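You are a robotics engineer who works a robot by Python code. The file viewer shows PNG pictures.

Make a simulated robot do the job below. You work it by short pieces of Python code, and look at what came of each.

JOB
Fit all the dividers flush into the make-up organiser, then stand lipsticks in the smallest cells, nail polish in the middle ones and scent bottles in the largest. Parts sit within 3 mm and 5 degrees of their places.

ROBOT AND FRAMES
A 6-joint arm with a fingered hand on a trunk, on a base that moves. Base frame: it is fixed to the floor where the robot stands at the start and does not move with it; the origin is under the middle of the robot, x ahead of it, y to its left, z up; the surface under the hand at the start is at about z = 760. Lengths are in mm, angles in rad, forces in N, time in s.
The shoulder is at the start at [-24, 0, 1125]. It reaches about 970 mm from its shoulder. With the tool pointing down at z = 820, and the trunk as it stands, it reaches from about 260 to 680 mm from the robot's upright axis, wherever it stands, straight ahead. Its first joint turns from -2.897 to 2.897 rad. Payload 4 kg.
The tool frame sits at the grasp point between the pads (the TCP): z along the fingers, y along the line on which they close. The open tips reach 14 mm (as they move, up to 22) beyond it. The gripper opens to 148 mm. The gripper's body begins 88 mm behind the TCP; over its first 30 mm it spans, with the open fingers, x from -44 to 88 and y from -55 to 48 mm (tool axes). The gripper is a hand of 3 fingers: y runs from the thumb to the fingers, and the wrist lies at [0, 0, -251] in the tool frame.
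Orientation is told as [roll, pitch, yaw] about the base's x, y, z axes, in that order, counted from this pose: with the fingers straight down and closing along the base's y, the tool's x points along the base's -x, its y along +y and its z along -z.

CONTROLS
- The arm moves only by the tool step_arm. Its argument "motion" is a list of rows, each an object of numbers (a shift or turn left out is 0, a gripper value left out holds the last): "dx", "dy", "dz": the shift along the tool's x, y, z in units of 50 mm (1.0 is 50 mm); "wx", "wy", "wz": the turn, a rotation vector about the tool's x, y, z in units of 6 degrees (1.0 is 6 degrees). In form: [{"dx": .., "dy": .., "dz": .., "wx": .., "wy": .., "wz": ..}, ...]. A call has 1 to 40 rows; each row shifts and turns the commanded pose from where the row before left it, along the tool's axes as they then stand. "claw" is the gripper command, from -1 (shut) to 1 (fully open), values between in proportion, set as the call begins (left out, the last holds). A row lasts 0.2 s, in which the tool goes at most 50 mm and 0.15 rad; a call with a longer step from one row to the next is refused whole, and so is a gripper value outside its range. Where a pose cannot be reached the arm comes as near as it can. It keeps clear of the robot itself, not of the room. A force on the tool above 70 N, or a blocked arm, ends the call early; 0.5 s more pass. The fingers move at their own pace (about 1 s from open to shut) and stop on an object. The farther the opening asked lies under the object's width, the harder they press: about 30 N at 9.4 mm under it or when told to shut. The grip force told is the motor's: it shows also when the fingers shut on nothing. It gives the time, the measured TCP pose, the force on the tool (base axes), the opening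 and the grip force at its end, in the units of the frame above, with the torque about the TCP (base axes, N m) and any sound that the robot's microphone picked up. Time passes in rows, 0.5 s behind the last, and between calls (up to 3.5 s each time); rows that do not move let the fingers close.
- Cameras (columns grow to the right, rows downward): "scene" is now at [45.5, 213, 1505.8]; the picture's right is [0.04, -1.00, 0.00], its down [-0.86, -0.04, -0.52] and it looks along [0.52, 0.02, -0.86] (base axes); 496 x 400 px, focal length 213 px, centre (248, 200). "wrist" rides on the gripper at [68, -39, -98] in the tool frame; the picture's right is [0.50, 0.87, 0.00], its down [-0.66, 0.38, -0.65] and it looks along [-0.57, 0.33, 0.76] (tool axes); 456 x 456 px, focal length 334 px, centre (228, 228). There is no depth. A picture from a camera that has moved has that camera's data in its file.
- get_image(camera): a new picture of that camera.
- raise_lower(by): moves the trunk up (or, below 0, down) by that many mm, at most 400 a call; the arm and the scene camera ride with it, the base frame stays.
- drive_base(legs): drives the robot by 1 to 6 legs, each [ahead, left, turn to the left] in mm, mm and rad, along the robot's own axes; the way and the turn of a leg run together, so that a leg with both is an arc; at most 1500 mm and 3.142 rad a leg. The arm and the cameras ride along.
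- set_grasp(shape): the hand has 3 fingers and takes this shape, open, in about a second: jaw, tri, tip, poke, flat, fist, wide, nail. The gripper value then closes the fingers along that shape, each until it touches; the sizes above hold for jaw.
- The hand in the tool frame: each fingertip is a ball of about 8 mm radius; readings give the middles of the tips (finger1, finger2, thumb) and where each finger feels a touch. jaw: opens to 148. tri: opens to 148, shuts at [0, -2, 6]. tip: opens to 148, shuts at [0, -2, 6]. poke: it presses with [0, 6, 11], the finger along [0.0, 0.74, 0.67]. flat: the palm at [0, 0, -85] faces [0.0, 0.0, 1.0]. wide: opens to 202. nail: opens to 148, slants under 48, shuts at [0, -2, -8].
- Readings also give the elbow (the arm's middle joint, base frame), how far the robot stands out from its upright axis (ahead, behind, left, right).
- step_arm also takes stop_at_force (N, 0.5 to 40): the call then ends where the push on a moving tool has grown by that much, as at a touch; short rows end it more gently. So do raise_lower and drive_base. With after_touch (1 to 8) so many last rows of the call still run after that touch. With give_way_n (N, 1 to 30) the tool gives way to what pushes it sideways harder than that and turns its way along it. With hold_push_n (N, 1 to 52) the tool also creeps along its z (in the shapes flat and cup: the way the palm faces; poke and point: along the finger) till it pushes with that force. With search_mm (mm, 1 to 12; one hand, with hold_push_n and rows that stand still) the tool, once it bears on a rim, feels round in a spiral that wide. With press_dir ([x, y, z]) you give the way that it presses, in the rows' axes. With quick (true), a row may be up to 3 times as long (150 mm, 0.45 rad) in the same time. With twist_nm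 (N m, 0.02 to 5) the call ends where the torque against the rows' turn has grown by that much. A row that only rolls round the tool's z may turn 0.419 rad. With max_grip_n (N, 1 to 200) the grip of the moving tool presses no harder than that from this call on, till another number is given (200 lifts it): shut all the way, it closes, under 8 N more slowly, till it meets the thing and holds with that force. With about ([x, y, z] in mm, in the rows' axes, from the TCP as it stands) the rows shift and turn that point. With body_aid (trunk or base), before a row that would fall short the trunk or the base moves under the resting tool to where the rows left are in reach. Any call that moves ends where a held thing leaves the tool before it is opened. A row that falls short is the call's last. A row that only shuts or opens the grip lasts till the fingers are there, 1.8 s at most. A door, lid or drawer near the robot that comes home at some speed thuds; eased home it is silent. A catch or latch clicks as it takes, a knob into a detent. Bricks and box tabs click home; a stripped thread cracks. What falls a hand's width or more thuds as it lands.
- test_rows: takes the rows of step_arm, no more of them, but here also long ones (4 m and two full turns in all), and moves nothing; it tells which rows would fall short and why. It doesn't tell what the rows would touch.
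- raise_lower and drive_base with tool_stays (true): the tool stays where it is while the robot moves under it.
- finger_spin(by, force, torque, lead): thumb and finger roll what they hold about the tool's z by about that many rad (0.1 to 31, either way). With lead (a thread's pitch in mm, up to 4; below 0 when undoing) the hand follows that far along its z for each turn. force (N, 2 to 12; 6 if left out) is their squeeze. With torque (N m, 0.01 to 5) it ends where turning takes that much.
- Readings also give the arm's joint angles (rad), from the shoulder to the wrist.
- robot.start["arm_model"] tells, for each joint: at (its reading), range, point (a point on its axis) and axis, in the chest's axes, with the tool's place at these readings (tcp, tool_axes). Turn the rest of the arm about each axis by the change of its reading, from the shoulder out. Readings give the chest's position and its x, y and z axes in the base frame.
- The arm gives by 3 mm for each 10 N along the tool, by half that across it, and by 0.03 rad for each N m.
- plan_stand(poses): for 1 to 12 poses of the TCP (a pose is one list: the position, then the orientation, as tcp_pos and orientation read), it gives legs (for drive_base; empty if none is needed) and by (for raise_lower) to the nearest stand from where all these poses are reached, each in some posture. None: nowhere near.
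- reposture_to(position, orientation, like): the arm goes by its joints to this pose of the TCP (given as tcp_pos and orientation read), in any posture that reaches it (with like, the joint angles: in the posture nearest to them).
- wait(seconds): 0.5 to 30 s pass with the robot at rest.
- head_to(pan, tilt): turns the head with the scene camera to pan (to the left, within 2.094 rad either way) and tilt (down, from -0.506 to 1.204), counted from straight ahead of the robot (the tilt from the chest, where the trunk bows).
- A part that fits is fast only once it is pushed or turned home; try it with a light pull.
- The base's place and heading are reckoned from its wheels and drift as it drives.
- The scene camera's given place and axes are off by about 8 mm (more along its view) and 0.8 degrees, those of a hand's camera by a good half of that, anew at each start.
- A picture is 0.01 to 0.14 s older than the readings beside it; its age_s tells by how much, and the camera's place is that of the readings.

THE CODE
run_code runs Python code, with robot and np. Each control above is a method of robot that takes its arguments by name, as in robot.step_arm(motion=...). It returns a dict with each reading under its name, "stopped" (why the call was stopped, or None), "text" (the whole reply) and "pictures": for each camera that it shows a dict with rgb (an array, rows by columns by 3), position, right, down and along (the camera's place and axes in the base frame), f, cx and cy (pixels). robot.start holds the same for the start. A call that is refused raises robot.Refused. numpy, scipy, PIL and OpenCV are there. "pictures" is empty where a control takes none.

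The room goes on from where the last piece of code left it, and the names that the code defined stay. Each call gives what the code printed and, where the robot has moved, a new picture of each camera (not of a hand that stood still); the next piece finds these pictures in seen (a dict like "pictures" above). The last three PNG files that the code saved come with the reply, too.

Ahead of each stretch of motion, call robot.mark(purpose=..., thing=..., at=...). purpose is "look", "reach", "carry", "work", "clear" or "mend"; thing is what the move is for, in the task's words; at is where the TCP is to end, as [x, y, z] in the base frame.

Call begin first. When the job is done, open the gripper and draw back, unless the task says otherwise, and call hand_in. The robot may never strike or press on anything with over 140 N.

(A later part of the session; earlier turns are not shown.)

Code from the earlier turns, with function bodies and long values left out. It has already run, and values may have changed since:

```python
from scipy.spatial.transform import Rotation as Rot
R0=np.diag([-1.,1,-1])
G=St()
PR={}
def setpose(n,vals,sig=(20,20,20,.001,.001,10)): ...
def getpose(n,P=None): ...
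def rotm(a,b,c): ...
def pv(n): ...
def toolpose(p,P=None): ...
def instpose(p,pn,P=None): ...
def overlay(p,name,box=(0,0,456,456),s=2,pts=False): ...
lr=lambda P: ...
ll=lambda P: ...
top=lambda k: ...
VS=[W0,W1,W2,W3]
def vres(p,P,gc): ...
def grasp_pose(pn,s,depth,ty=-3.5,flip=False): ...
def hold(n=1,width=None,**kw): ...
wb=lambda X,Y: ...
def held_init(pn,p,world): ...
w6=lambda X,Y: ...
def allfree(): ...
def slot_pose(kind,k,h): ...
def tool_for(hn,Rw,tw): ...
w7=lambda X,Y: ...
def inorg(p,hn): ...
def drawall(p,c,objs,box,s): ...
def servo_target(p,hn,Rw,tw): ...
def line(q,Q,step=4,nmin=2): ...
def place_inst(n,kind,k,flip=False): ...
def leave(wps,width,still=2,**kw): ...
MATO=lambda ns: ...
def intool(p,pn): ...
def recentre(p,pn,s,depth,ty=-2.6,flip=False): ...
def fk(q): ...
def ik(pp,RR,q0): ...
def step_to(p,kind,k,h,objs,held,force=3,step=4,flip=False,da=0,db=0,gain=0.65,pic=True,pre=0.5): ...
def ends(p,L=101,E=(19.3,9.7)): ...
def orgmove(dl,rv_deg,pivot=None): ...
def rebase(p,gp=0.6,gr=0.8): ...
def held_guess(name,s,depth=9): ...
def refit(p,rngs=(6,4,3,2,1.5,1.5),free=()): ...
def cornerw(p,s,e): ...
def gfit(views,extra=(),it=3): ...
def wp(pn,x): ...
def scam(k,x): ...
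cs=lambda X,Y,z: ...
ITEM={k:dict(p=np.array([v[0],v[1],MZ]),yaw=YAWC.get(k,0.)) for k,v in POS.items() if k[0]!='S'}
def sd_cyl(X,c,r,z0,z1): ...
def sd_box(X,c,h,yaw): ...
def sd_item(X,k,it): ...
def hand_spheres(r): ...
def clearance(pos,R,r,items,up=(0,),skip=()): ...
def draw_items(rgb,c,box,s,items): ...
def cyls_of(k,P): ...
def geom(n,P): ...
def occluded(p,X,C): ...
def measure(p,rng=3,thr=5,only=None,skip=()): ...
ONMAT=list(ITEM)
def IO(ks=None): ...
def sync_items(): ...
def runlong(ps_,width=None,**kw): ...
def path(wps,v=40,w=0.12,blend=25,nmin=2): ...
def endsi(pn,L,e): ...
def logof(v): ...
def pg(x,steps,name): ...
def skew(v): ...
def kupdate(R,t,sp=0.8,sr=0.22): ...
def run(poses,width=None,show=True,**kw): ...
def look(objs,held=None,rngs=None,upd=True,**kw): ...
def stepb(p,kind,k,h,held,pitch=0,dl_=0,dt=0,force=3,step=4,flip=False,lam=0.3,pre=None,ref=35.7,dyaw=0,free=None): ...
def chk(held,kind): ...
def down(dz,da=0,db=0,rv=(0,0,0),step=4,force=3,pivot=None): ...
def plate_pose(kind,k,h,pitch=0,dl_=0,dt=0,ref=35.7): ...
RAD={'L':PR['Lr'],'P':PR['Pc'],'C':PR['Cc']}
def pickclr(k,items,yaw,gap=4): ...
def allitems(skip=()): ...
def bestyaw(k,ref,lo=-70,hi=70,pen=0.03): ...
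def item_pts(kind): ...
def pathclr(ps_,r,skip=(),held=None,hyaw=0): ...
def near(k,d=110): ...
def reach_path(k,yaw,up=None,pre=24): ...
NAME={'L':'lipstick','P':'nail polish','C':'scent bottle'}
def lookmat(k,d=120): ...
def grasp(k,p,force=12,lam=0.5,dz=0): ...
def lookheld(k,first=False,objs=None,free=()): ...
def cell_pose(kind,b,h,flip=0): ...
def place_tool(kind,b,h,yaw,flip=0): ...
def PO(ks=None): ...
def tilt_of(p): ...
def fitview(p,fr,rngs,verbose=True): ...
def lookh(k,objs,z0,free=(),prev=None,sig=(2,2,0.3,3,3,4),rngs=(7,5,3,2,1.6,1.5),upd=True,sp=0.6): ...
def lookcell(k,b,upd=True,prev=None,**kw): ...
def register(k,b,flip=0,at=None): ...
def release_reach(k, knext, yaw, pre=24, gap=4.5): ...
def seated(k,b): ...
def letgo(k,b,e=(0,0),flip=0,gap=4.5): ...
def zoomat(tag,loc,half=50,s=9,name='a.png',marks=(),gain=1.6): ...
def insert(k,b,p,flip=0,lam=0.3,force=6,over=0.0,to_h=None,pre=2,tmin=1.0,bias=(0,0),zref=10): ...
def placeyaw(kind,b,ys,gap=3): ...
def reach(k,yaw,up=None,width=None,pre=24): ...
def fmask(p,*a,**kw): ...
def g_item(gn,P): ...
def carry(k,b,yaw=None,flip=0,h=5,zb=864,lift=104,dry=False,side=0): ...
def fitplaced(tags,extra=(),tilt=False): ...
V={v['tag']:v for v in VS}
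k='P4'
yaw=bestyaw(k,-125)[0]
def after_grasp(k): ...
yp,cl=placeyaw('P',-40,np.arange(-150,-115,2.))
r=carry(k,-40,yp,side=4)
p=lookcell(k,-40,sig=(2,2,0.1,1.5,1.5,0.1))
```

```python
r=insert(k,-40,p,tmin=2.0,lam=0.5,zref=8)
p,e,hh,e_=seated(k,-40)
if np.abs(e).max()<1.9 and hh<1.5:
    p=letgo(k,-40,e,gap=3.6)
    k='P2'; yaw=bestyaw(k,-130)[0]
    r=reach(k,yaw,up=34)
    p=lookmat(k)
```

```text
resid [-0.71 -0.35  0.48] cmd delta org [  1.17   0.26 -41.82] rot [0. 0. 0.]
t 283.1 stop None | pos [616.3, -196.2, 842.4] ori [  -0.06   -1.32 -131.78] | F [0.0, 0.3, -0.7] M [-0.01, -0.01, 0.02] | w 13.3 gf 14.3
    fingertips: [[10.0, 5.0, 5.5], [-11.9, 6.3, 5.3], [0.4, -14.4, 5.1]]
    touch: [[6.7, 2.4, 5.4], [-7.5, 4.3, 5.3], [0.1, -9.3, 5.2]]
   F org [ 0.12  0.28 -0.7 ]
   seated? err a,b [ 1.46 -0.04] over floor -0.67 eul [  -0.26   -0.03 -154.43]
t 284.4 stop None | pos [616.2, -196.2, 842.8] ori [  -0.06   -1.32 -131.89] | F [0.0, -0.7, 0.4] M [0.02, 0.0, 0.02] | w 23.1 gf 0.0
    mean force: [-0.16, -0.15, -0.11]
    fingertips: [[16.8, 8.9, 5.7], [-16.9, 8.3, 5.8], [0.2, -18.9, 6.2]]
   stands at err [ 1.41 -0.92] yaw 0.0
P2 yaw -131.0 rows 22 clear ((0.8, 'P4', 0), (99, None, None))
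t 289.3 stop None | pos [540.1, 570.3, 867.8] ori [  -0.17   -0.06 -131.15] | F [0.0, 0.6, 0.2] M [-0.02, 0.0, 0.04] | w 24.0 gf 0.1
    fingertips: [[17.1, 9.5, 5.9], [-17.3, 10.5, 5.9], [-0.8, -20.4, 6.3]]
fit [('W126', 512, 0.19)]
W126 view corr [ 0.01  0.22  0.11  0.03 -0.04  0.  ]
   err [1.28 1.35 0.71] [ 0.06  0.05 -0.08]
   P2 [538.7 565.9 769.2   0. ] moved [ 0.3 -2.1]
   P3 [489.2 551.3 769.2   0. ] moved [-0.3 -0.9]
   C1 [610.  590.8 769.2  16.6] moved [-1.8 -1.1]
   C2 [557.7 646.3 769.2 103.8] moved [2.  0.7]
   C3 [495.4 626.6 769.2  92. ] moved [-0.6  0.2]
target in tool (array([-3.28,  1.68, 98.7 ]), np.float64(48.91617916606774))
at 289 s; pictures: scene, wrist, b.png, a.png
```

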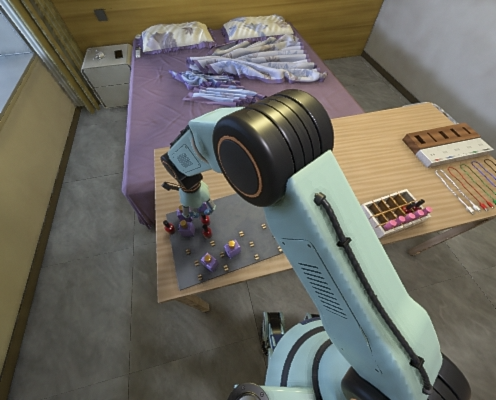

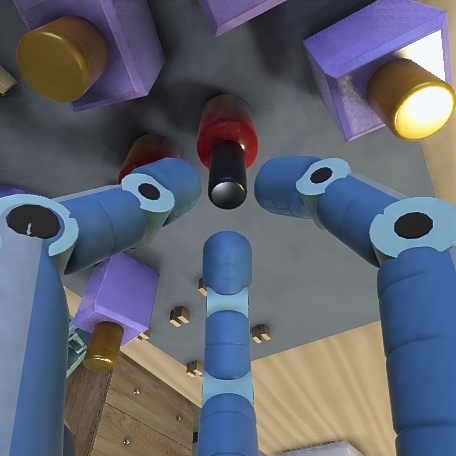

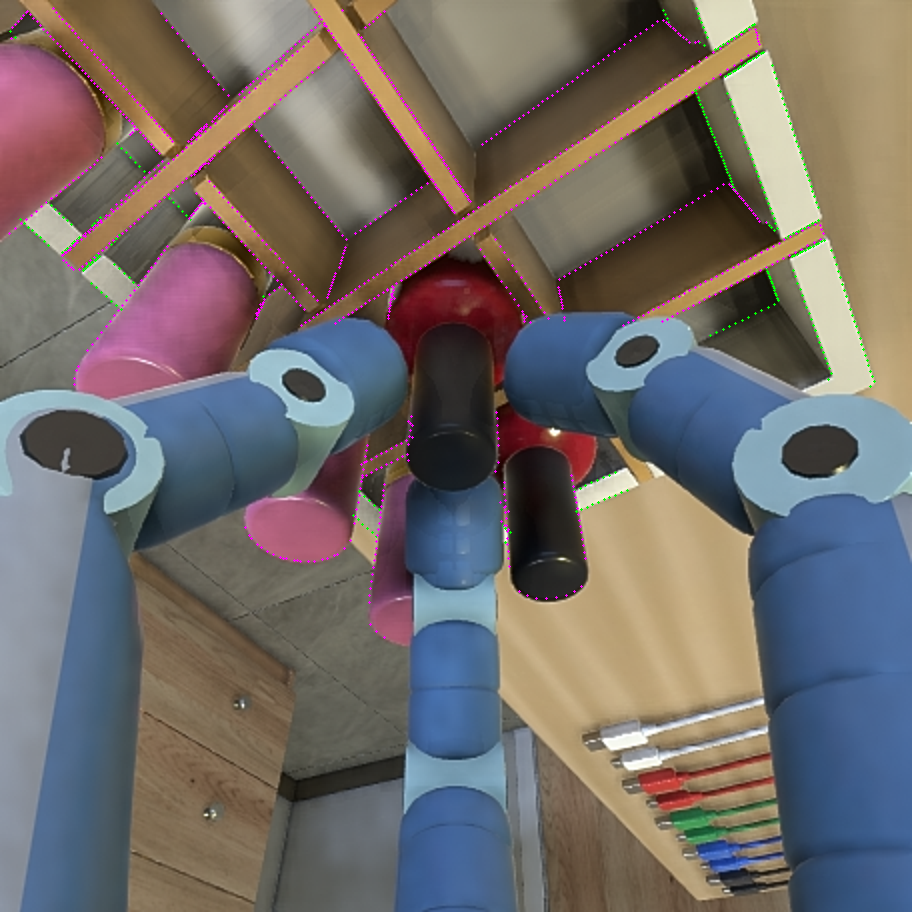

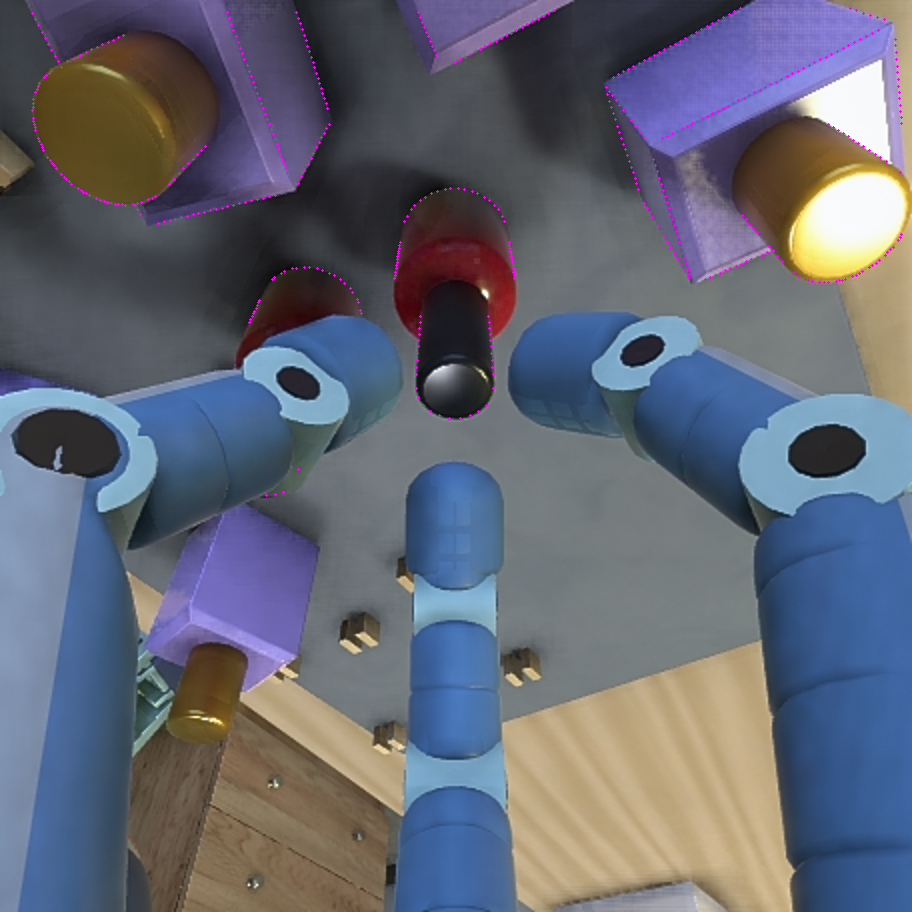

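```python
r=grasp(k,p,lam=0.9,force=14)
p=after_grasp(k)
assert 9<r['width']<19 and np.abs(pv(G.h)[3:5]).max()<3
yp,cl=placeyaw('P',0,np.arange(-150,-115,2.)); print(yp,cl)
r=carry(k,0,yp,side=4)
p=lookcell(k,0,sig=(2,2,0.1,1.5,1.5,0.1))
```

```text
clear ((19.3, 'C1', 2), (99, None, None))
t 290.4 stop None | pos [538.5, 564.5, 842.3] ori [  -0.17   -0.06 -131.15] | F [0.7, 0.2, 0.4] M [0.0, 0.0, 0.0] | w 24.0 gf 0.1
    fingertips: [[17.1, 9.5, 5.9], [-17.3, 10.5, 5.9], [-0.8, -20.4, 6.3]]
t 291.5 stop None | pos [538.5, 564.7, 842.2] ori [  -0.17   -0.06 -131.15] | F [-0.9, -0.6, 0.0] M [0.0, -0.03, -0.02] | w 12.6 gf 14.1
    mean force: [-0.2, -0.13, 0.21]
    fingertips: [[12.2, 7.7, 6.1], [-11.2, 6.3, 5.9], [0.7, -13.9, 5.2]]
    touch: [[8.7, 4.1, 5.7], [-5.5, 3.9, 5.9], [0.7, -9.1, 5.1]]
   tips radii [14.43 12.85 13.92] mean [0.57 0.03 5.73]
fit [('W127', 466, 0.17)]
W127 corr [ 0.35  0.22 -0.03 -0.02 -0.03 -0.01] err [ 0.53 -0.03 -0.85] [ 0.07  0.08 -0.11]
  held [  0.04   0.64 -72.52   0.54  -0.27  -0.  ] sd [0.15, 0.1, 0.28, 0.15, 0.2, 0.1]
   z0 reading -72.4 view -72.92 chain -73.78 -> -72.93
   held [  0.15   0.7  -72.93   0.45  -0.06  -0.  ] base now [539.1 564.9 769.2] was [538.7 565.9 769.2] tilt [-0.22  0.27]
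-130.0 6.0
rows 24 clear hand/item ((26.5, 'P3', 0), (9.0, 'L1', 23))
t 296.8 stop None | pos [596.2, -159.8, 883.6] ori [  -0.34    0.11 -130.06] | F [0.7, 0.3, -1.0] M [-0.01, -0.02, 0.03] | w 13.4 gf 14.2
    fingertips: [[12.0, 7.0, 5.2], [-10.7, 6.7, 5.1], [0.7, -13.9, 5.2]]
    touch: [[8.2, 3.5, 5.0], [-6.5, 3.4, 4.4], [1.0, -8.9, 5.4]]
fit [('W128', 1441, 0.25)]
W128 corr [ 0.62 -0.64  1.09  0.1   0.14  0.06] err [-1.09  0.75  1.81] [0.06 0.05 0.02]
  held [ -0.57   0.18 -72.91  -0.3    0.24   0.  ] sd [0.09, 0.08, 0.1, 0.12, 0.13, 0.1]
   base error a,b [-0.36  2.  ] h 6.83 tilt [ 0.1  -0.88] yaw -152.56
at 297 s; pictures: scene, wrist, c.png, a.png
```

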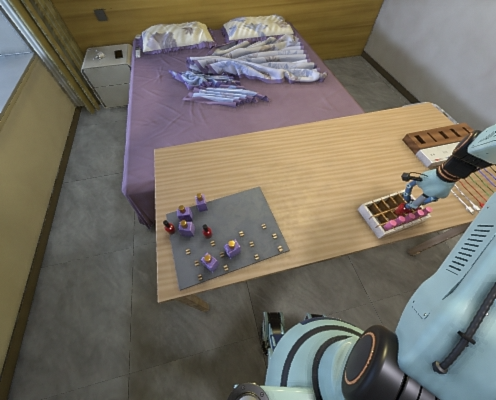

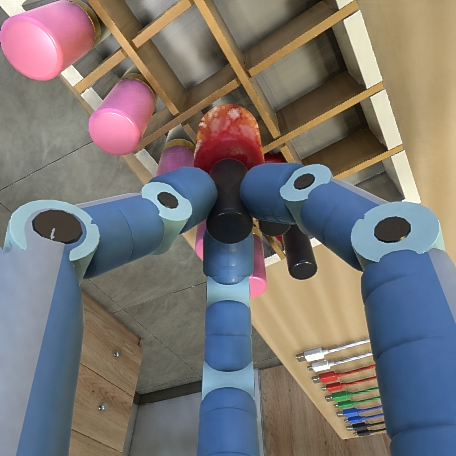

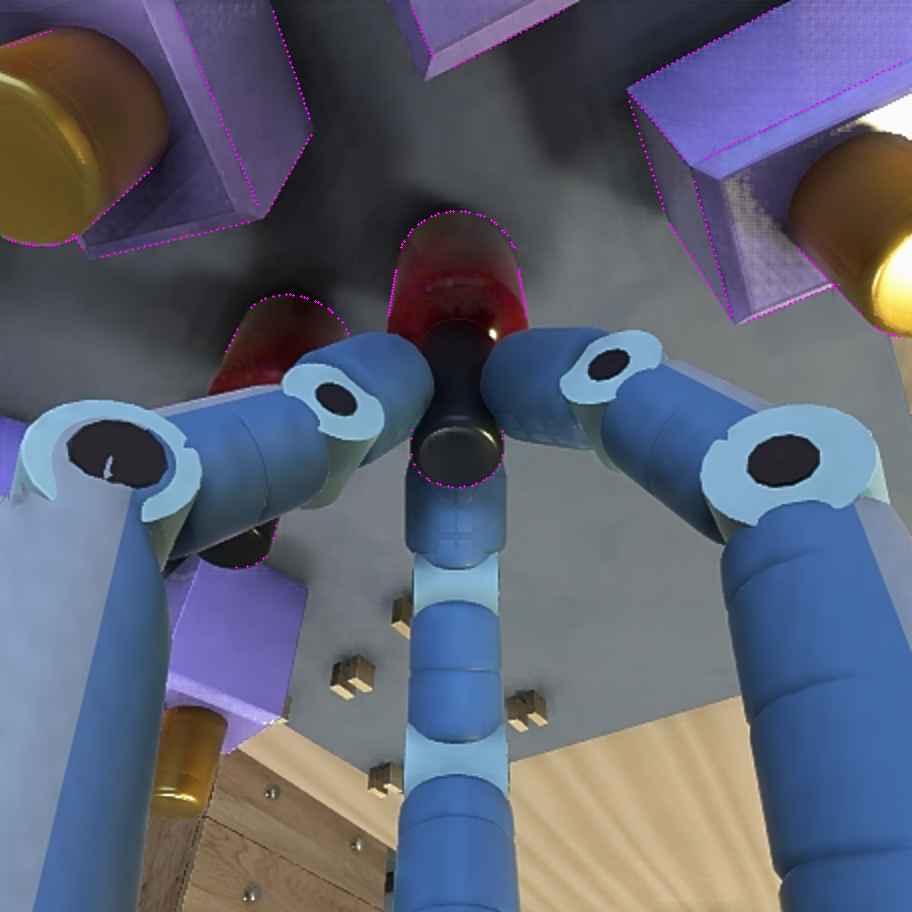

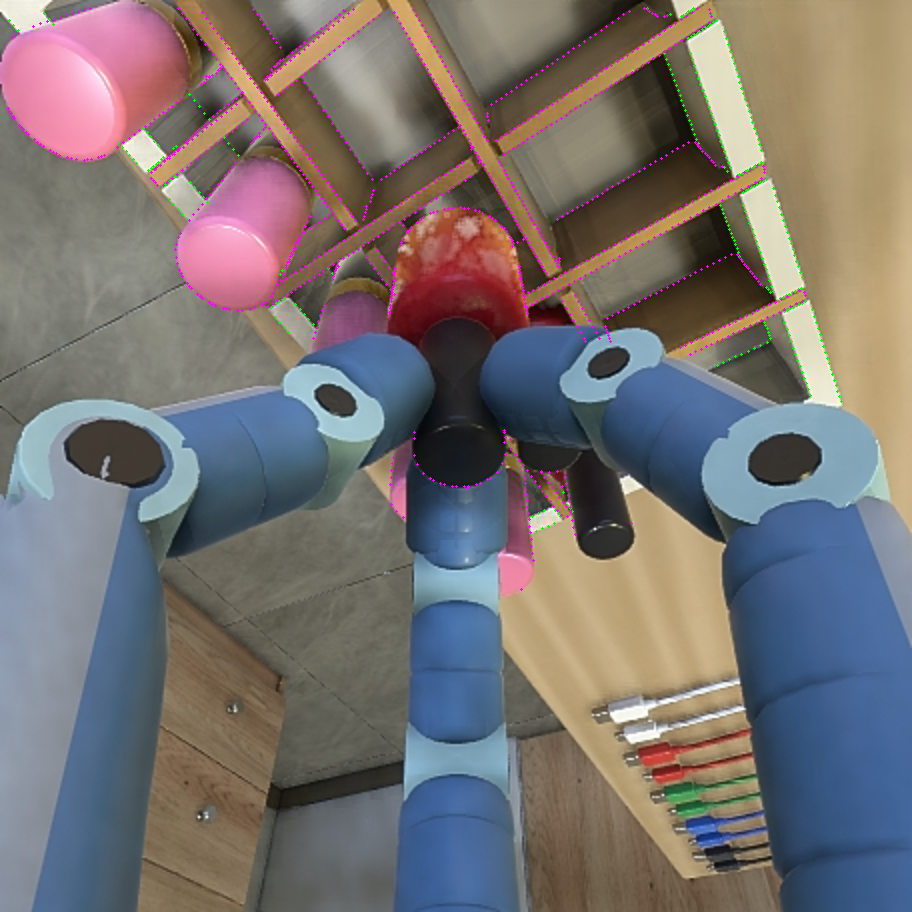

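```python
r=insert(k,0,p,tmin=2.0,lam=1.0,zref=8)
p,e,hh,e_=seated(k,0)
if np.abs(e).max()<1.9 and hh<1.5:
    p=letgo(k,0,e,gap=3.6)
    k='P3'; yaw=bestyaw(k,-130)[0]
    r=reach(k,yaw,up=34)
    p=lookmat(k)
```

```text
resid [-0.31  0.53  0.8 ] cmd delta org [  0.34  -1.88 -42.71] rot [0. 0. 0.]
t 299.2 stop None | pos [597.9, -161.3, 841.3] ori [  -0.34    0.11 -130.06] | F [-0.4, 0.0, 1.5] M [-0.01, 0.01, -0.03] | w 13.8 gf 13.4
    fingertips: [[13.0, 6.7, 4.8], [-9.9, 6.1, 5.2], [0.0, -12.7, 5.4]]
    touch: [[7.5, 5.0, 5.5], [-6.0, 3.8, 4.8], [0.1, -8.3, 4.9]]
   F org [-0.37  0.15  1.5 ]
   seated? err a,b [ 0.23 -0.02] over floor -0.83 eul [  -0.83    0.33 -152.55]
t 300.4 stop None | pos [600.3, -161.9, 840.4] ori [  -0.34    0.11 -130.06] | F [0.3, 0.6, -0.2] M [0.06, -0.02, 0.02] | w 24.2 gf 0.1
    mean force: [-0.21, -0.13, 0.52]
    fingertips: [[17.8, 10.2, 5.6], [-16.9, 10.2, 6.4], [0.2, -18.9, 5.4]]
   stands at err [0.59 0.17] yaw -0.0
P3 yaw -131.0 rows 21 clear ((2.5, 'P2', 0), (99, None, None))
t 305.1 stop None | pos [492.4, 551.7, 865.5] ori [   0.11   -0.11 -131.15] | F [0.8, 0.0, 0.7] M [-0.04, -0.01, 0.0] | w 24.8 gf 0.0
    fingertips: [[17.8, 10.2, 5.6], [-16.9, 10.2, 6.4], [0.2, -18.9, 5.4]]
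fit [('W131', 285, 0.14)]
W131 view corr [-0.03  0.19  0.25  0.01 -0.06 -0.01]
   err [ 3.1   0.88 -2.23] [-0.1  -0.09 -0.1 ]
   P3 [489.8 551.7 769.2   0. ] moved [0.6 0.5]
   C2 [556.  646.5 769.2 112. ] moved [-1.7  0.2]
   C3 [496.1 627.1 769.2  92.1] moved [0.6 0.5]
   C4 [379.6 525.5 769.2  58. ] moved [ 0.1 -0.3]
   C5 [430.5 452.8 769.2 126.2] moved [ 0.1 -0.5]
target in tool (array([-1.95, -1.84, 95.77]), np.float64(48.90158511374574))
at 305 s; pictures: scene, wrist, b.png, a.png
```

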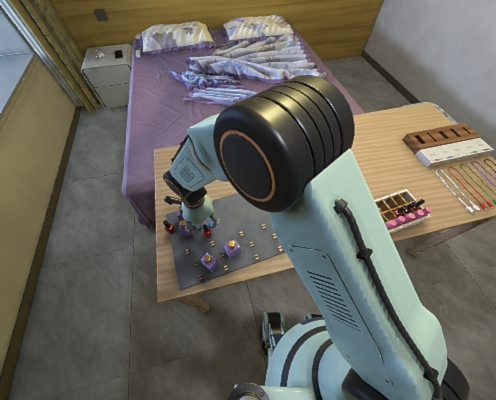

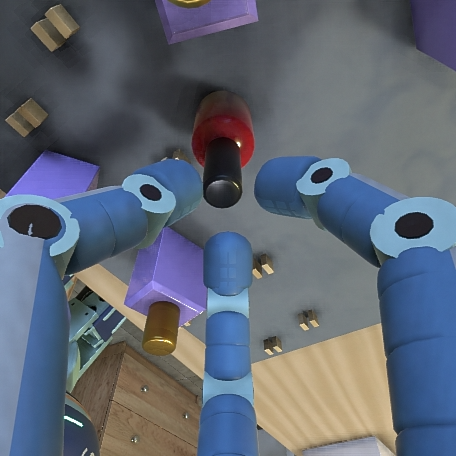

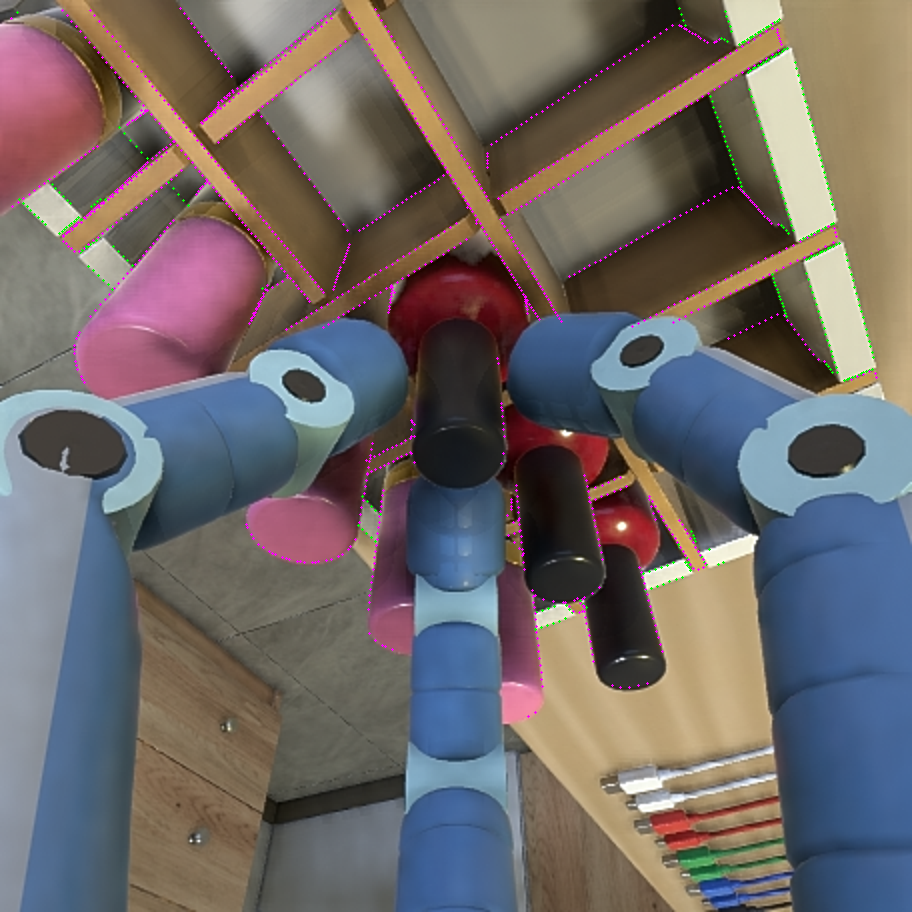

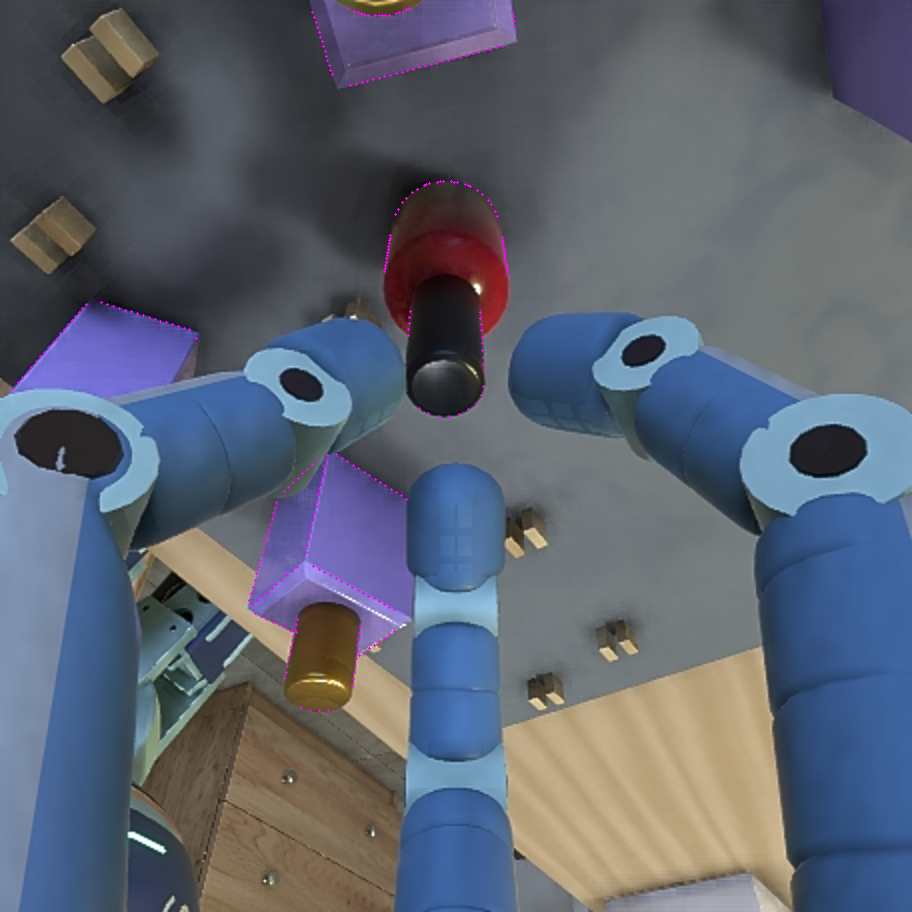

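```python
setpose('mC2',[555.7,645.8,769.2,0,0,104.2],(3,3,0.001,0.001,0.001,6))
r=grasp(k,p,lam=0.9,force=14)
p=after_grasp(k)
assert 9<r['width']<19 and np.abs(pv(G.h)[3:5]).max()<3
yp,cl=placeyaw('P',40,np.arange(-150,-115,2.)); print(yp,cl)
r=carry(k,40,yp,side=4)
p=lookcell(k,40,sig=(2,2,0.1,1.5,1.5,0.1))
```

```text
clear ((33.1, 'C3', 2), (99, None, None))
t 306.1 stop None | pos [488.4, 551.2, 844.5] ori [   0.      0.   -131.15] | F [0.0, 0.6, -0.7] M [0.05, -0.01, 0.01] | w 24.8 gf 0.0
    fingertips: [[17.8, 10.2, 5.6], [-16.9, 10.2, 6.4], [0.2, -18.9, 5.4]]
t 307.8 stop None | pos [488.4, 551.2, 844.5] ori [   0.      0.   -131.15] | F [0.4, -0.7, -0.5] M [0.01, -0.01, 0.02] | w 14.9 gf 9.8
    mean force: [0.02, -0.19, -0.05]
    fingertips: [[12.4, 6.6, 5.1], [-12.0, 7.2, 4.9], [0.2, -14.3, 5.2]]
    touch: [[8.0, 4.3, 5.6], [-7.0, 4.0, 5.1], [0.3, -8.3, 5.2]]
   tips radii [14.05 13.99 14.3 ] mean [ 0.2  -0.17  5.07]
fit [('W132', 340, 0.16)]
W132 corr [-0.31 -0.05  0.19 -0.09  0.03  0.06] err [-0.72  0.4  -0.41] [-0.08 -0.   -0.06]
  held [ -0.49   1.32 -74.64   0.46   1.08  -0.  ] sd [0.17, 0.11, 0.28, 0.15, 0.22, 0.1]
   z0 reading -74.7 view -74.38 chain -74.79 -> -74.57
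   held [ -0.56   1.33 -74.57   0.5    1.1   -0.  ] base now [489.3 551.2 769. ] was [489.8 551.7 769.2] tilt [-1.1  -0.41]
-134.0 5.9
rows 23 clear hand/item ((30.2, 'L3', 22), (5.8, 'L3', 21))
t 312.8 stop None | pos [580.0, -125.4, 883.0] ori [  -0.57   -1.03 -133.96] | F [-0.3, -0.5, -0.3] M [-0.02, 0.03, 0.0] | w 14.9 gf 13.7
    fingertips: [[12.4, 6.6, 5.1], [-12.2, 6.3, 4.9], [-0.7, -13.0, 5.7]]
    touch: [[7.6, 4.1, 4.5], [-7.2, 3.9, 4.5], [0.3, -7.9, 5.5]]
fit [('W133', 1387, 0.27)]
W133 corr [-0.7  -0.42  1.37  0.21  0.13 -0.  ] err [-2.88 -1.34 -0.21] [0.31 0.13 0.02]
  held [ -0.35   0.93 -74.54  -0.17   0.66  -0.  ] sd [0.1, 0.09, 0.1, 0.12, 0.14, 0.1]
   base error a,b [-3.53  0.6 ] h 4.82 tilt [ 0.66 -0.78] yaw -156.56
at 313 s; pictures: scene, wrist, c.png, a.png
```

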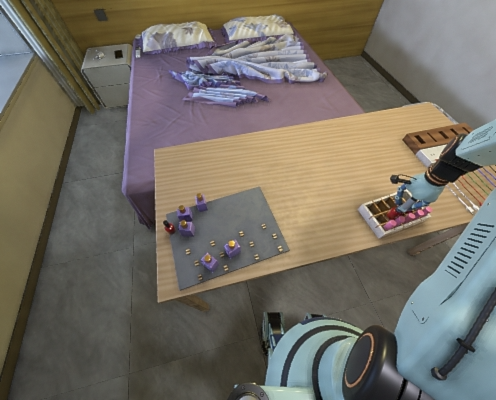

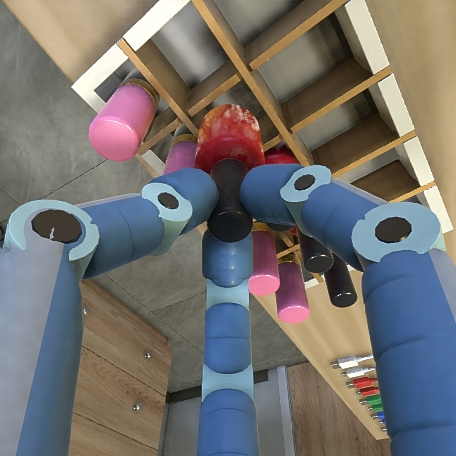

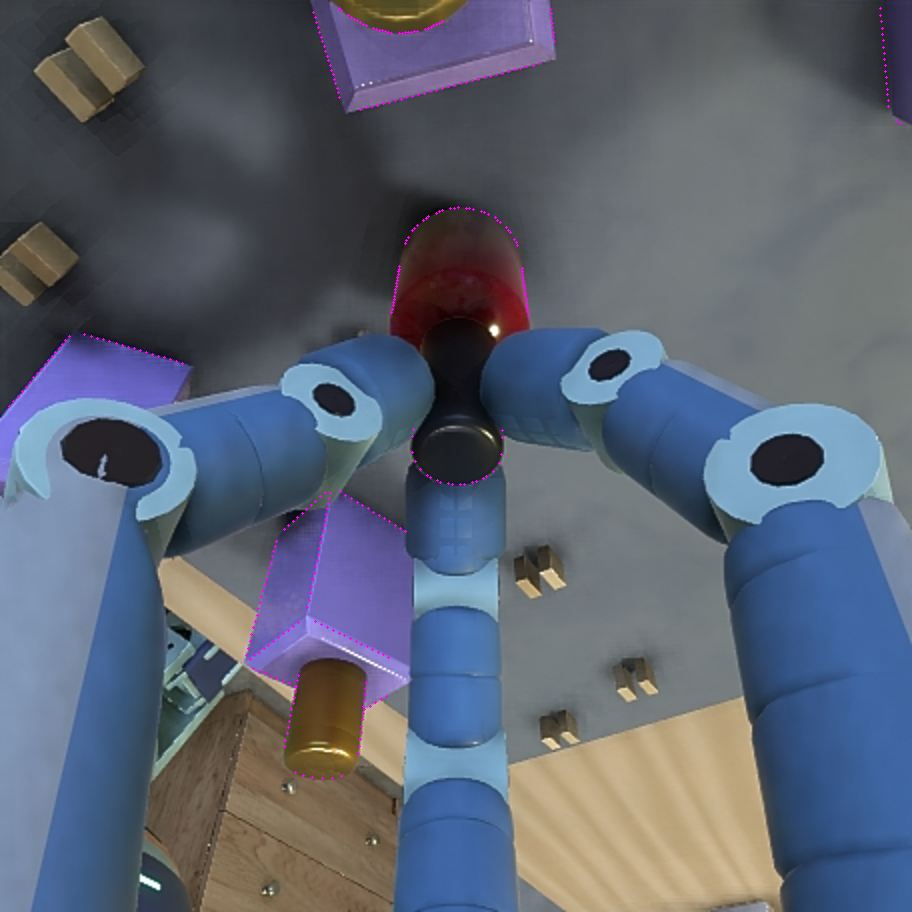

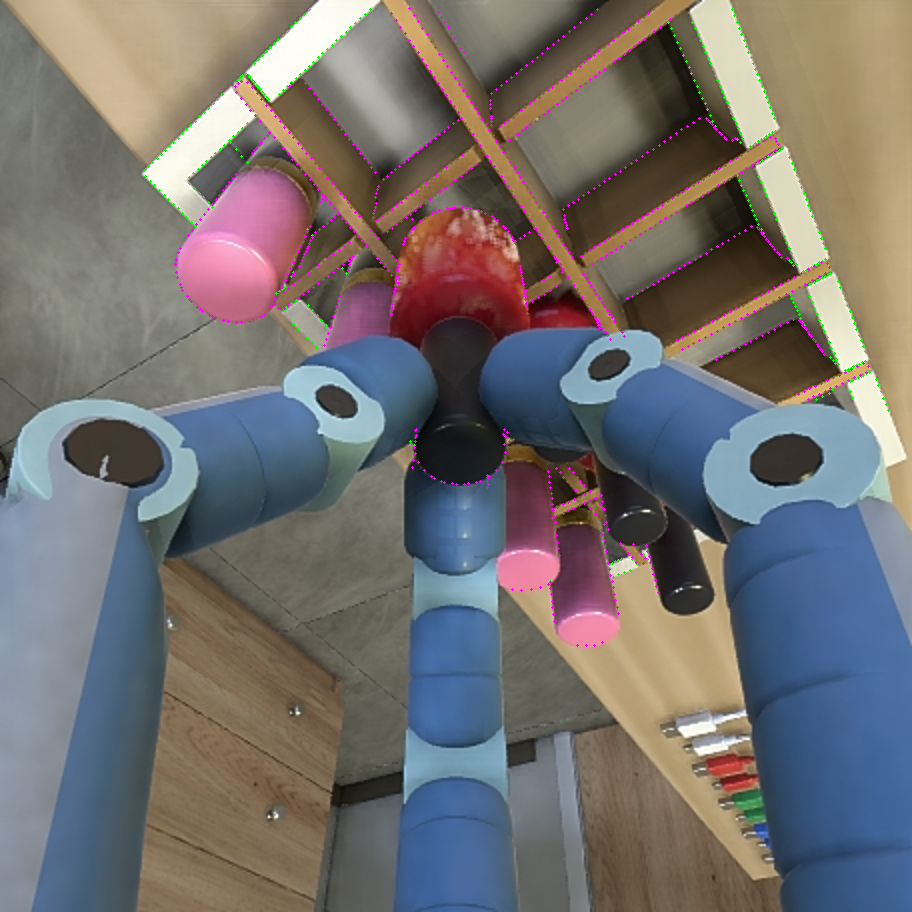

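```python
r=insert(k,40,p,tmin=2.0,lam=0.9,zref=8,pre=1.5)
p,e,hh,e_=seated(k,40)
if np.abs(e).max()<1.9 and hh<1.5:
    p=letgo(k,40,e,gap=3.6)
    k='P1'; yaw=bestyaw(k,-130)[0]
    r=reach(k,yaw,up=34)
    p=lookmat(k)
```

```text
resid [-1.3  -0.11 -0.02] cmd delta org [  3.3  -0.5 -40.7] rot [0. 0. 0.]
t 315.2 stop None | pos [584.9, -122.4, 844.0] ori [  -0.57   -1.03 -133.96] | F [-0.6, 0.2, -0.1] M [0.01, 0.0, 0.03] | w 14.9 gf 13.9
    fingertips: [[12.4, 6.6, 5.1], [-10.6, 7.7, 4.8], [-0.7, -13.0, 5.7]]
    touch: [[8.8, 4.3, 5.4], [-6.2, 4.6, 4.4], [-0.1, -8.8, 5.1]]
   F org [-0.48  0.42 -0.1 ]
   seated? err a,b [ 1.   -0.27] over floor 0.49 eul [  -0.88   -0.28 -156.58]
t 316.5 stop None | pos [584.8, -122.3, 844.2] ori [  -0.57   -1.03 -133.96] | F [0.3, 0.6, 1.1] M [0.0, -0.03, 0.04] | w 25.1 gf 0.0
    mean force: [0.11, -0.1, -0.12]
    fingertips: [[16.9, 10.3, 6.2], [-15.5, 9.6, 5.2], [0.1, -19.1, 5.3]]
   stands at err [ 0.57 -0.44] yaw -0.0
P1 yaw -152.0 rows 23 clear ((2.9, 'P3', 0), (99, None, None))
t 321.6 stop None | pos [499.3, 692.6, 865.7] ori [  -0.06    0.06 -151.78] | F [0.9, -0.2, 0.0] M [-0.01, 0.03, -0.01] | w 24.3 gf 0.1
    fingertips: [[16.9, 10.3, 6.2], [-17.0, 10.0, 5.6], [-0.5, -20.7, 5.9]]
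fit [('W136', 249, 0.15)]
W136 view corr [ 0.14  0.17  0.49  0.02 -0.04  0.  ]
   err [ 0.73  0.69 -0.68] [ 0.08 -0.12  0.17]
   P1 [498.5 691.9 769.2   0. ] moved [-0.3 -0.2]
   C2 [554.8 645.3 769.2 103.9] moved [-0.9 -0.5]
   C3 [495.5 626.4 769.2  92.4] moved [-0.6 -0.7]
target in tool (array([-1.61,  0.32, 97.32]), np.float64(28.170800206728416))
at 322 s; pictures: scene, wrist, b.png, a.png
```

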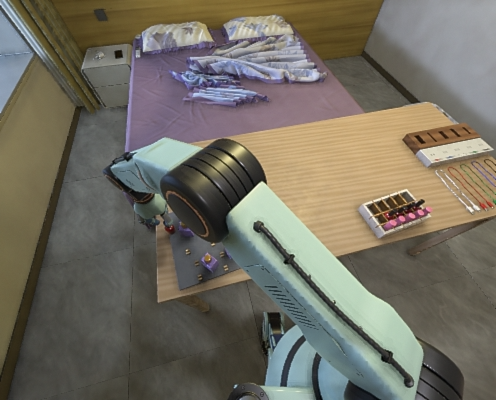

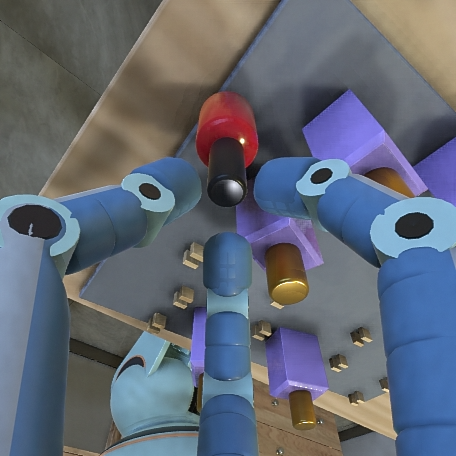

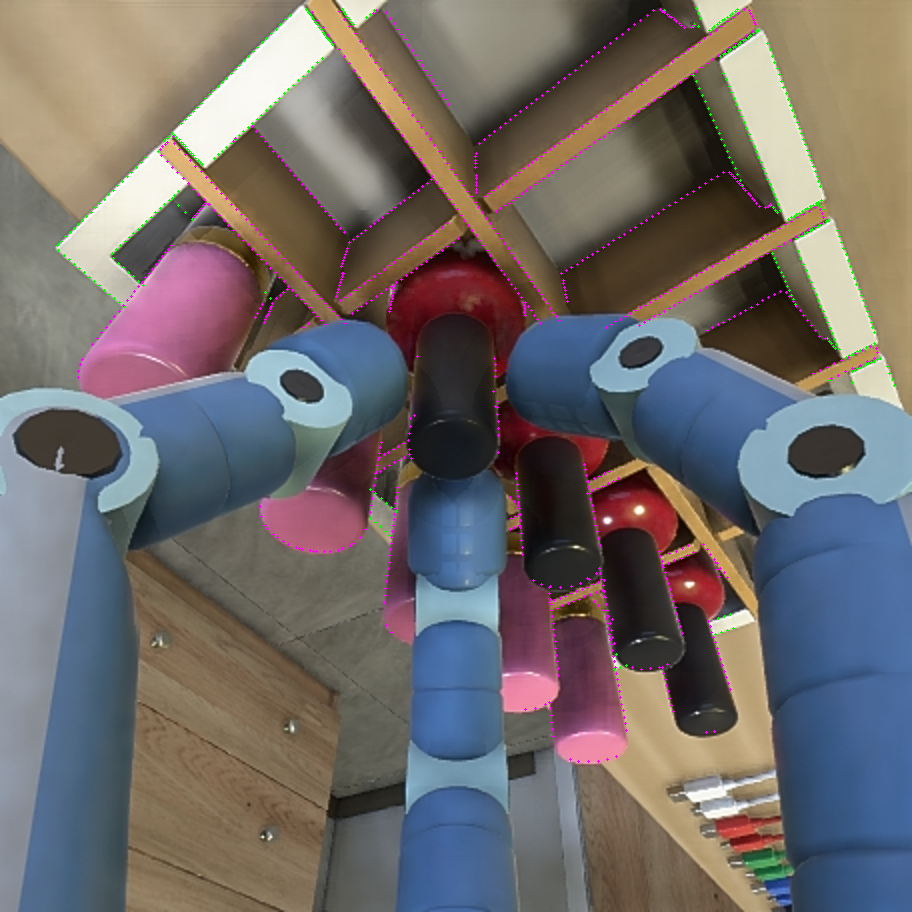

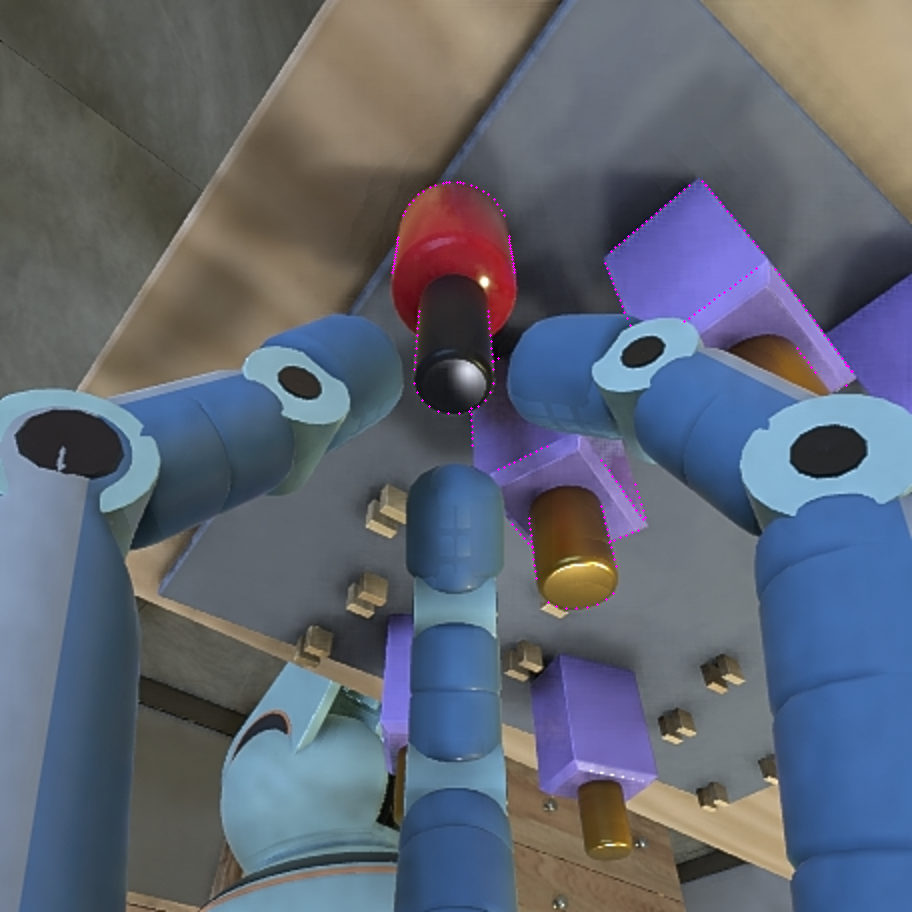

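```python
def carry(k,b,yaw=None,flip=0,h=5,zb=864,lift=104,dry=False,side=0,abias=1.0):
    kind=k[0]; q,Q=place_tool(kind,b,h,yaw,flip); L=-G.z0; Ro=getpose('O')[0]; q=q+Ro[:,0]*abias
    d=(q-G.p)[:2]; d/=np.linalg.norm(d)
    z1=769.2+L+lift; z2=zb+L; rv=Rot.from_matrix(G.R.T@Q).as_rotvec()
    wps=[(np.r_[G.p[:2],z1],G.R),(np.r_[G.p[:2]+d*200,z1+3],G.R@Rot.from_rotvec(0.25*rv).as_matrix()),(np.r_[q[:2]-d*12+Ro[:2,0]*side,z2],Q),(q+[0,0,26],Q),(q,Q)]
    ps_=path(wps,v=42,w=0.12,blend=18); hy=PR[G.h+'.rz']
    c=pathclr(ps_,RAD[kind]+7,skip=(k,),held=kind,hyaw=hy); print('rows',len(ps_),'clear hand/item',c)
    if dry: return ps_
    assert c[0][0]>1.0 and c[1][0]>2.5
    fin=place_tool(kind,b,-PR['oF'],yaw,flip)[0]
    robot.mark(purpose='carry',thing=NAME[kind],at=[float(x) for x in fin])
    return runlong(ps_)
r=grasp(k,p,lam=0.8,force=14)
p=after_grasp(k)
assert 9<r['width']<19 and np.abs(pv(G.h)[3:5]).max()<3
yp,cl=placeyaw('P',80,np.arange(-150,-115,2.)); print(yp,cl)
r=carry(k,80,yp,side=5,lift=108)
p=lookcell(k,80,sig=(2,2,0.1,1.5,1.5,0.1))
```

```text
clear ((18.9, 'C3', 2), (99, None, None))
t 322.6 stop None | pos [499.7, 692.2, 843.6] ori [  -0.06    0.06 -151.78] | F [0.5, -1.1, -0.1] M [0.03, 0.04, 0.0] | w 24.3 gf 0.1
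    fingertips: [[16.9, 10.3, 6.2], [-17.0, 10.0, 5.6], [-0.5, -20.7, 5.9]]
t 323.9 stop None | pos [499.5, 692.2, 843.1] ori [  -0.06    0.06 -151.78] | F [1.0, 0.6, 0.1] M [-0.01, 0.03, 0.05] | w 13.1 gf 10.4
    mean force: [0.1, 0.21, 0.28]
    fingertips: [[11.0, 6.9, 5.5], [-12.9, 7.6, 5.9], [-0.2, -13.3, 4.8]]
    touch: [[6.2, 5.8, 5.3], [-8.1, 5.5, 6.2], [0.3, -7.2, 6.5]]
   tips radii [12.98 14.97 13.3 ] mean [-0.7  0.4  5.4]
fit [('W137', 246, 0.1)]
W137 corr [-0.29  0.27  0.13  0.08 -0.01 -0.01] err [1.02 0.61 0.02] [ 0.12 -0.09  0.19]
  held [  0.47   0.51 -73.21   0.21  -0.17  -0.  ] sd [0.14, 0.09, 0.27, 0.14, 0.21, 0.1]
   z0 reading -73.3 view -74.22 chain -74.19 -> -73.97
   held [  0.6    0.67 -73.96   0.17   0.27  -0.  ] base now [499.2 691.5 769.4] was [498.5 691.9 769.2] tilt [-0.42 -0.1 ]
-128.0 4.4
rows 26 clear hand/item ((25.4, 'C3', 0), (9.6, 'P3', 25))
t 329.6 stop None | pos [566.7, -87.7, 886.2] ori [  -0.34   -0.4  -127.83] | F [-0.1, 0.6, -0.3] M [0.01, -0.02, 0.01] | w 13.6 gf 9.4
    fingertips: [[11.0, 6.9, 5.5], [-13.5, 6.9, 5.0], [-0.2, -13.3, 4.8]]
    touch: [[7.4, 4.5, 4.8], [-7.8, 5.1, 5.3], [0.1, -7.9, 5.2]]
fit [('W138', 1161, 0.22)]
W138 corr [-0.64  0.34 -0.35  0.14 -0.11  0.02] err [-2.56 -0.59  2.28] [0.08 0.08 0.23]
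  held [  0.46   2.46 -73.97   1.42   0.08  -0.  ] sd [0.09, 0.09, 0.1, 0.12, 0.14, 0.1]
   base error a,b [-0.63 -0.91] h 7.26 tilt [-0.41  1.07] yaw -150.35
at 330 s; pictures: scene, wrist, c.png, a.png
```

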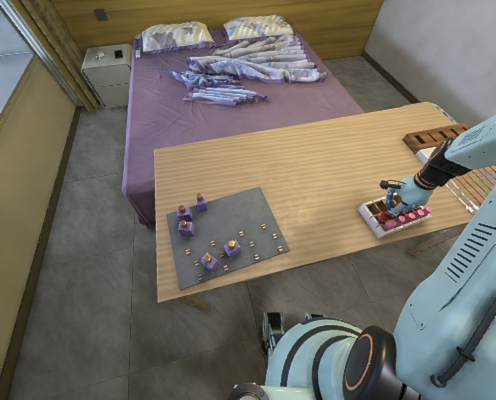

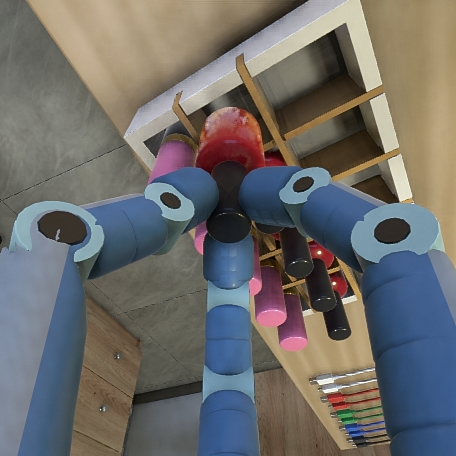

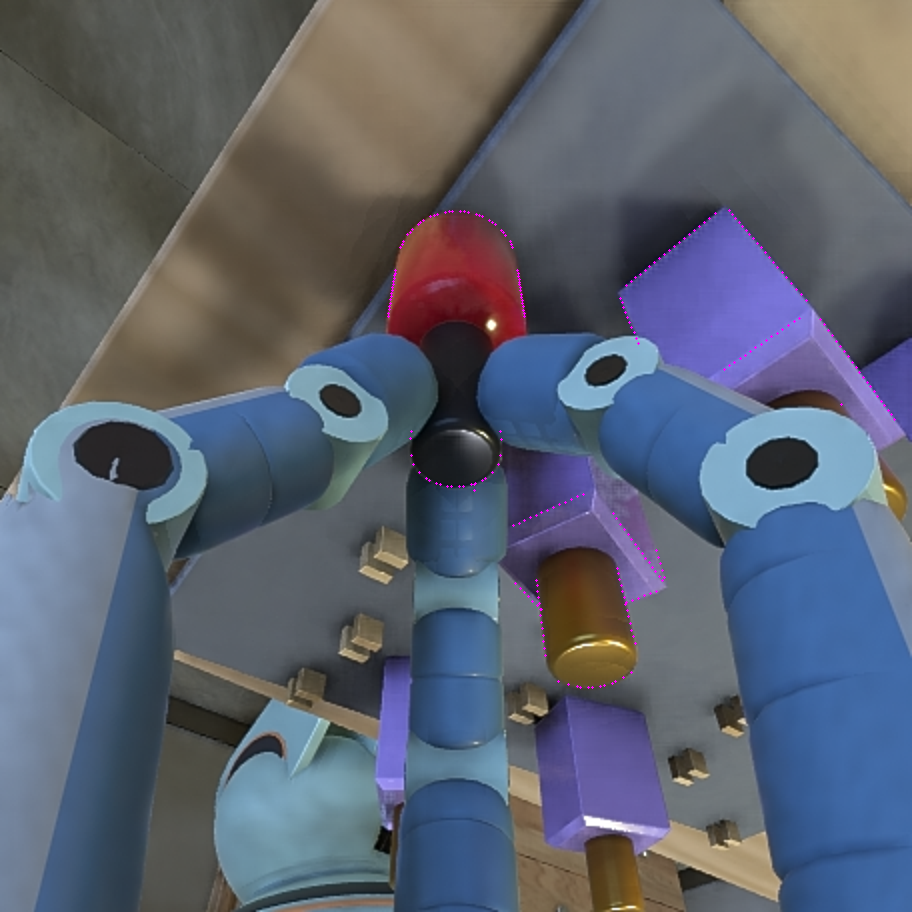

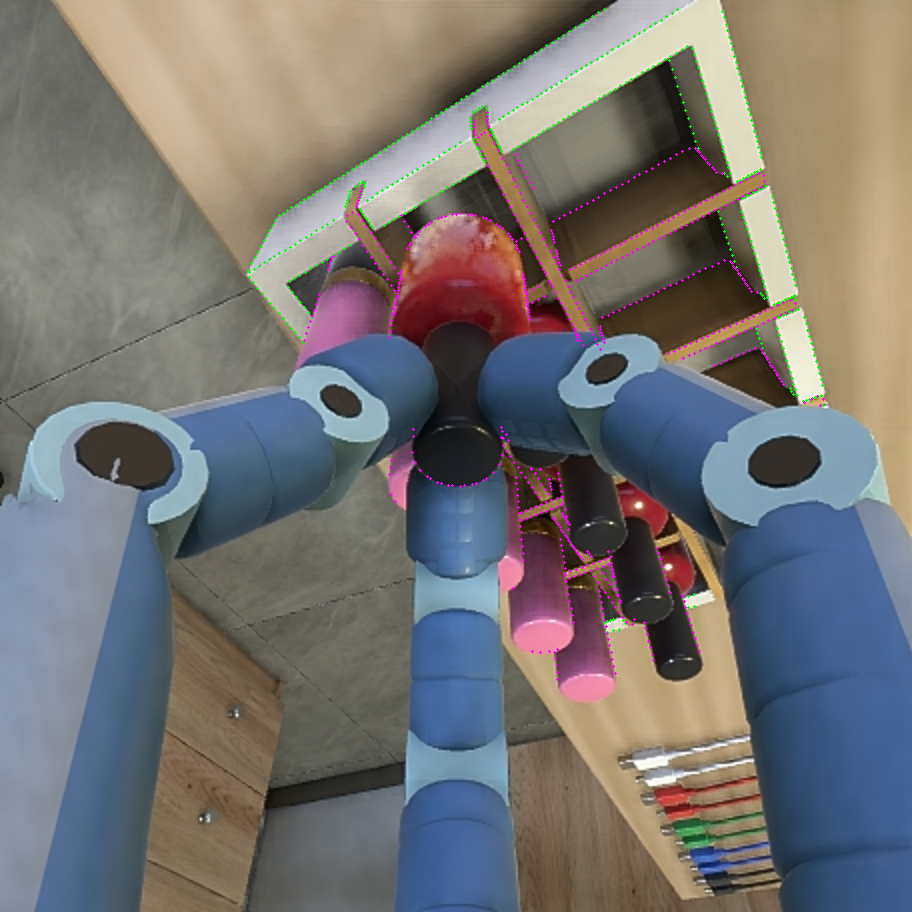

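```python
r=insert(k,80,p,tmin=2.0,lam=0.1,zref=8)
p,e,hh,e_=seated(k,80)
if np.abs(e).max()<1.9 and hh<1.5:
    p=letgo(k,80,e,gap=3.6)
```

```text
resid [-0.96  0.14  0.82] cmd delta org [ -0.17   0.88 -42.4 ] rot [0. 0. 0.]
t 332.1 stop None | pos [566.5, -86.5, 843.4] ori [  -0.34   -0.4  -127.83] | F [0.3, -0.6, 1.7] M [0.04, 0.01, -0.03] | w 14.0 gf 13.8
    fingertips: [[11.0, 6.9, 5.5], [-13.1, 8.1, 5.0], [-0.8, -12.7, 5.4]]
    touch: [[6.4, 5.2, 5.4], [-7.7, 5.1, 5.5], [-0.4, -7.2, 4.7]]
   F org [ 0.05 -0.67  1.7 ]
   seated? err a,b [ 0.26 -0.68] over floor 0.58 eul [   1.19   -0.1  -150.33]
t 333.4 stop None | pos [567.2, -86.8, 842.3] ori [  -0.34   -0.4  -127.83] | F [-0.1, 0.6, 0.6] M [0.0, 0.0, 0.01] | w 23.9 gf 0.1
    mean force: [0.22, -0.18, 1.09]
    fingertips: [[16.2, 9.5, 5.0], [-16.5, 9.8, 5.5], [0.0, -19.5, 5.7]]
   stands at err [-0.39 -0.69] yaw -0.0
at 333 s; pictures: scene, wrist, a.png, b.png
```

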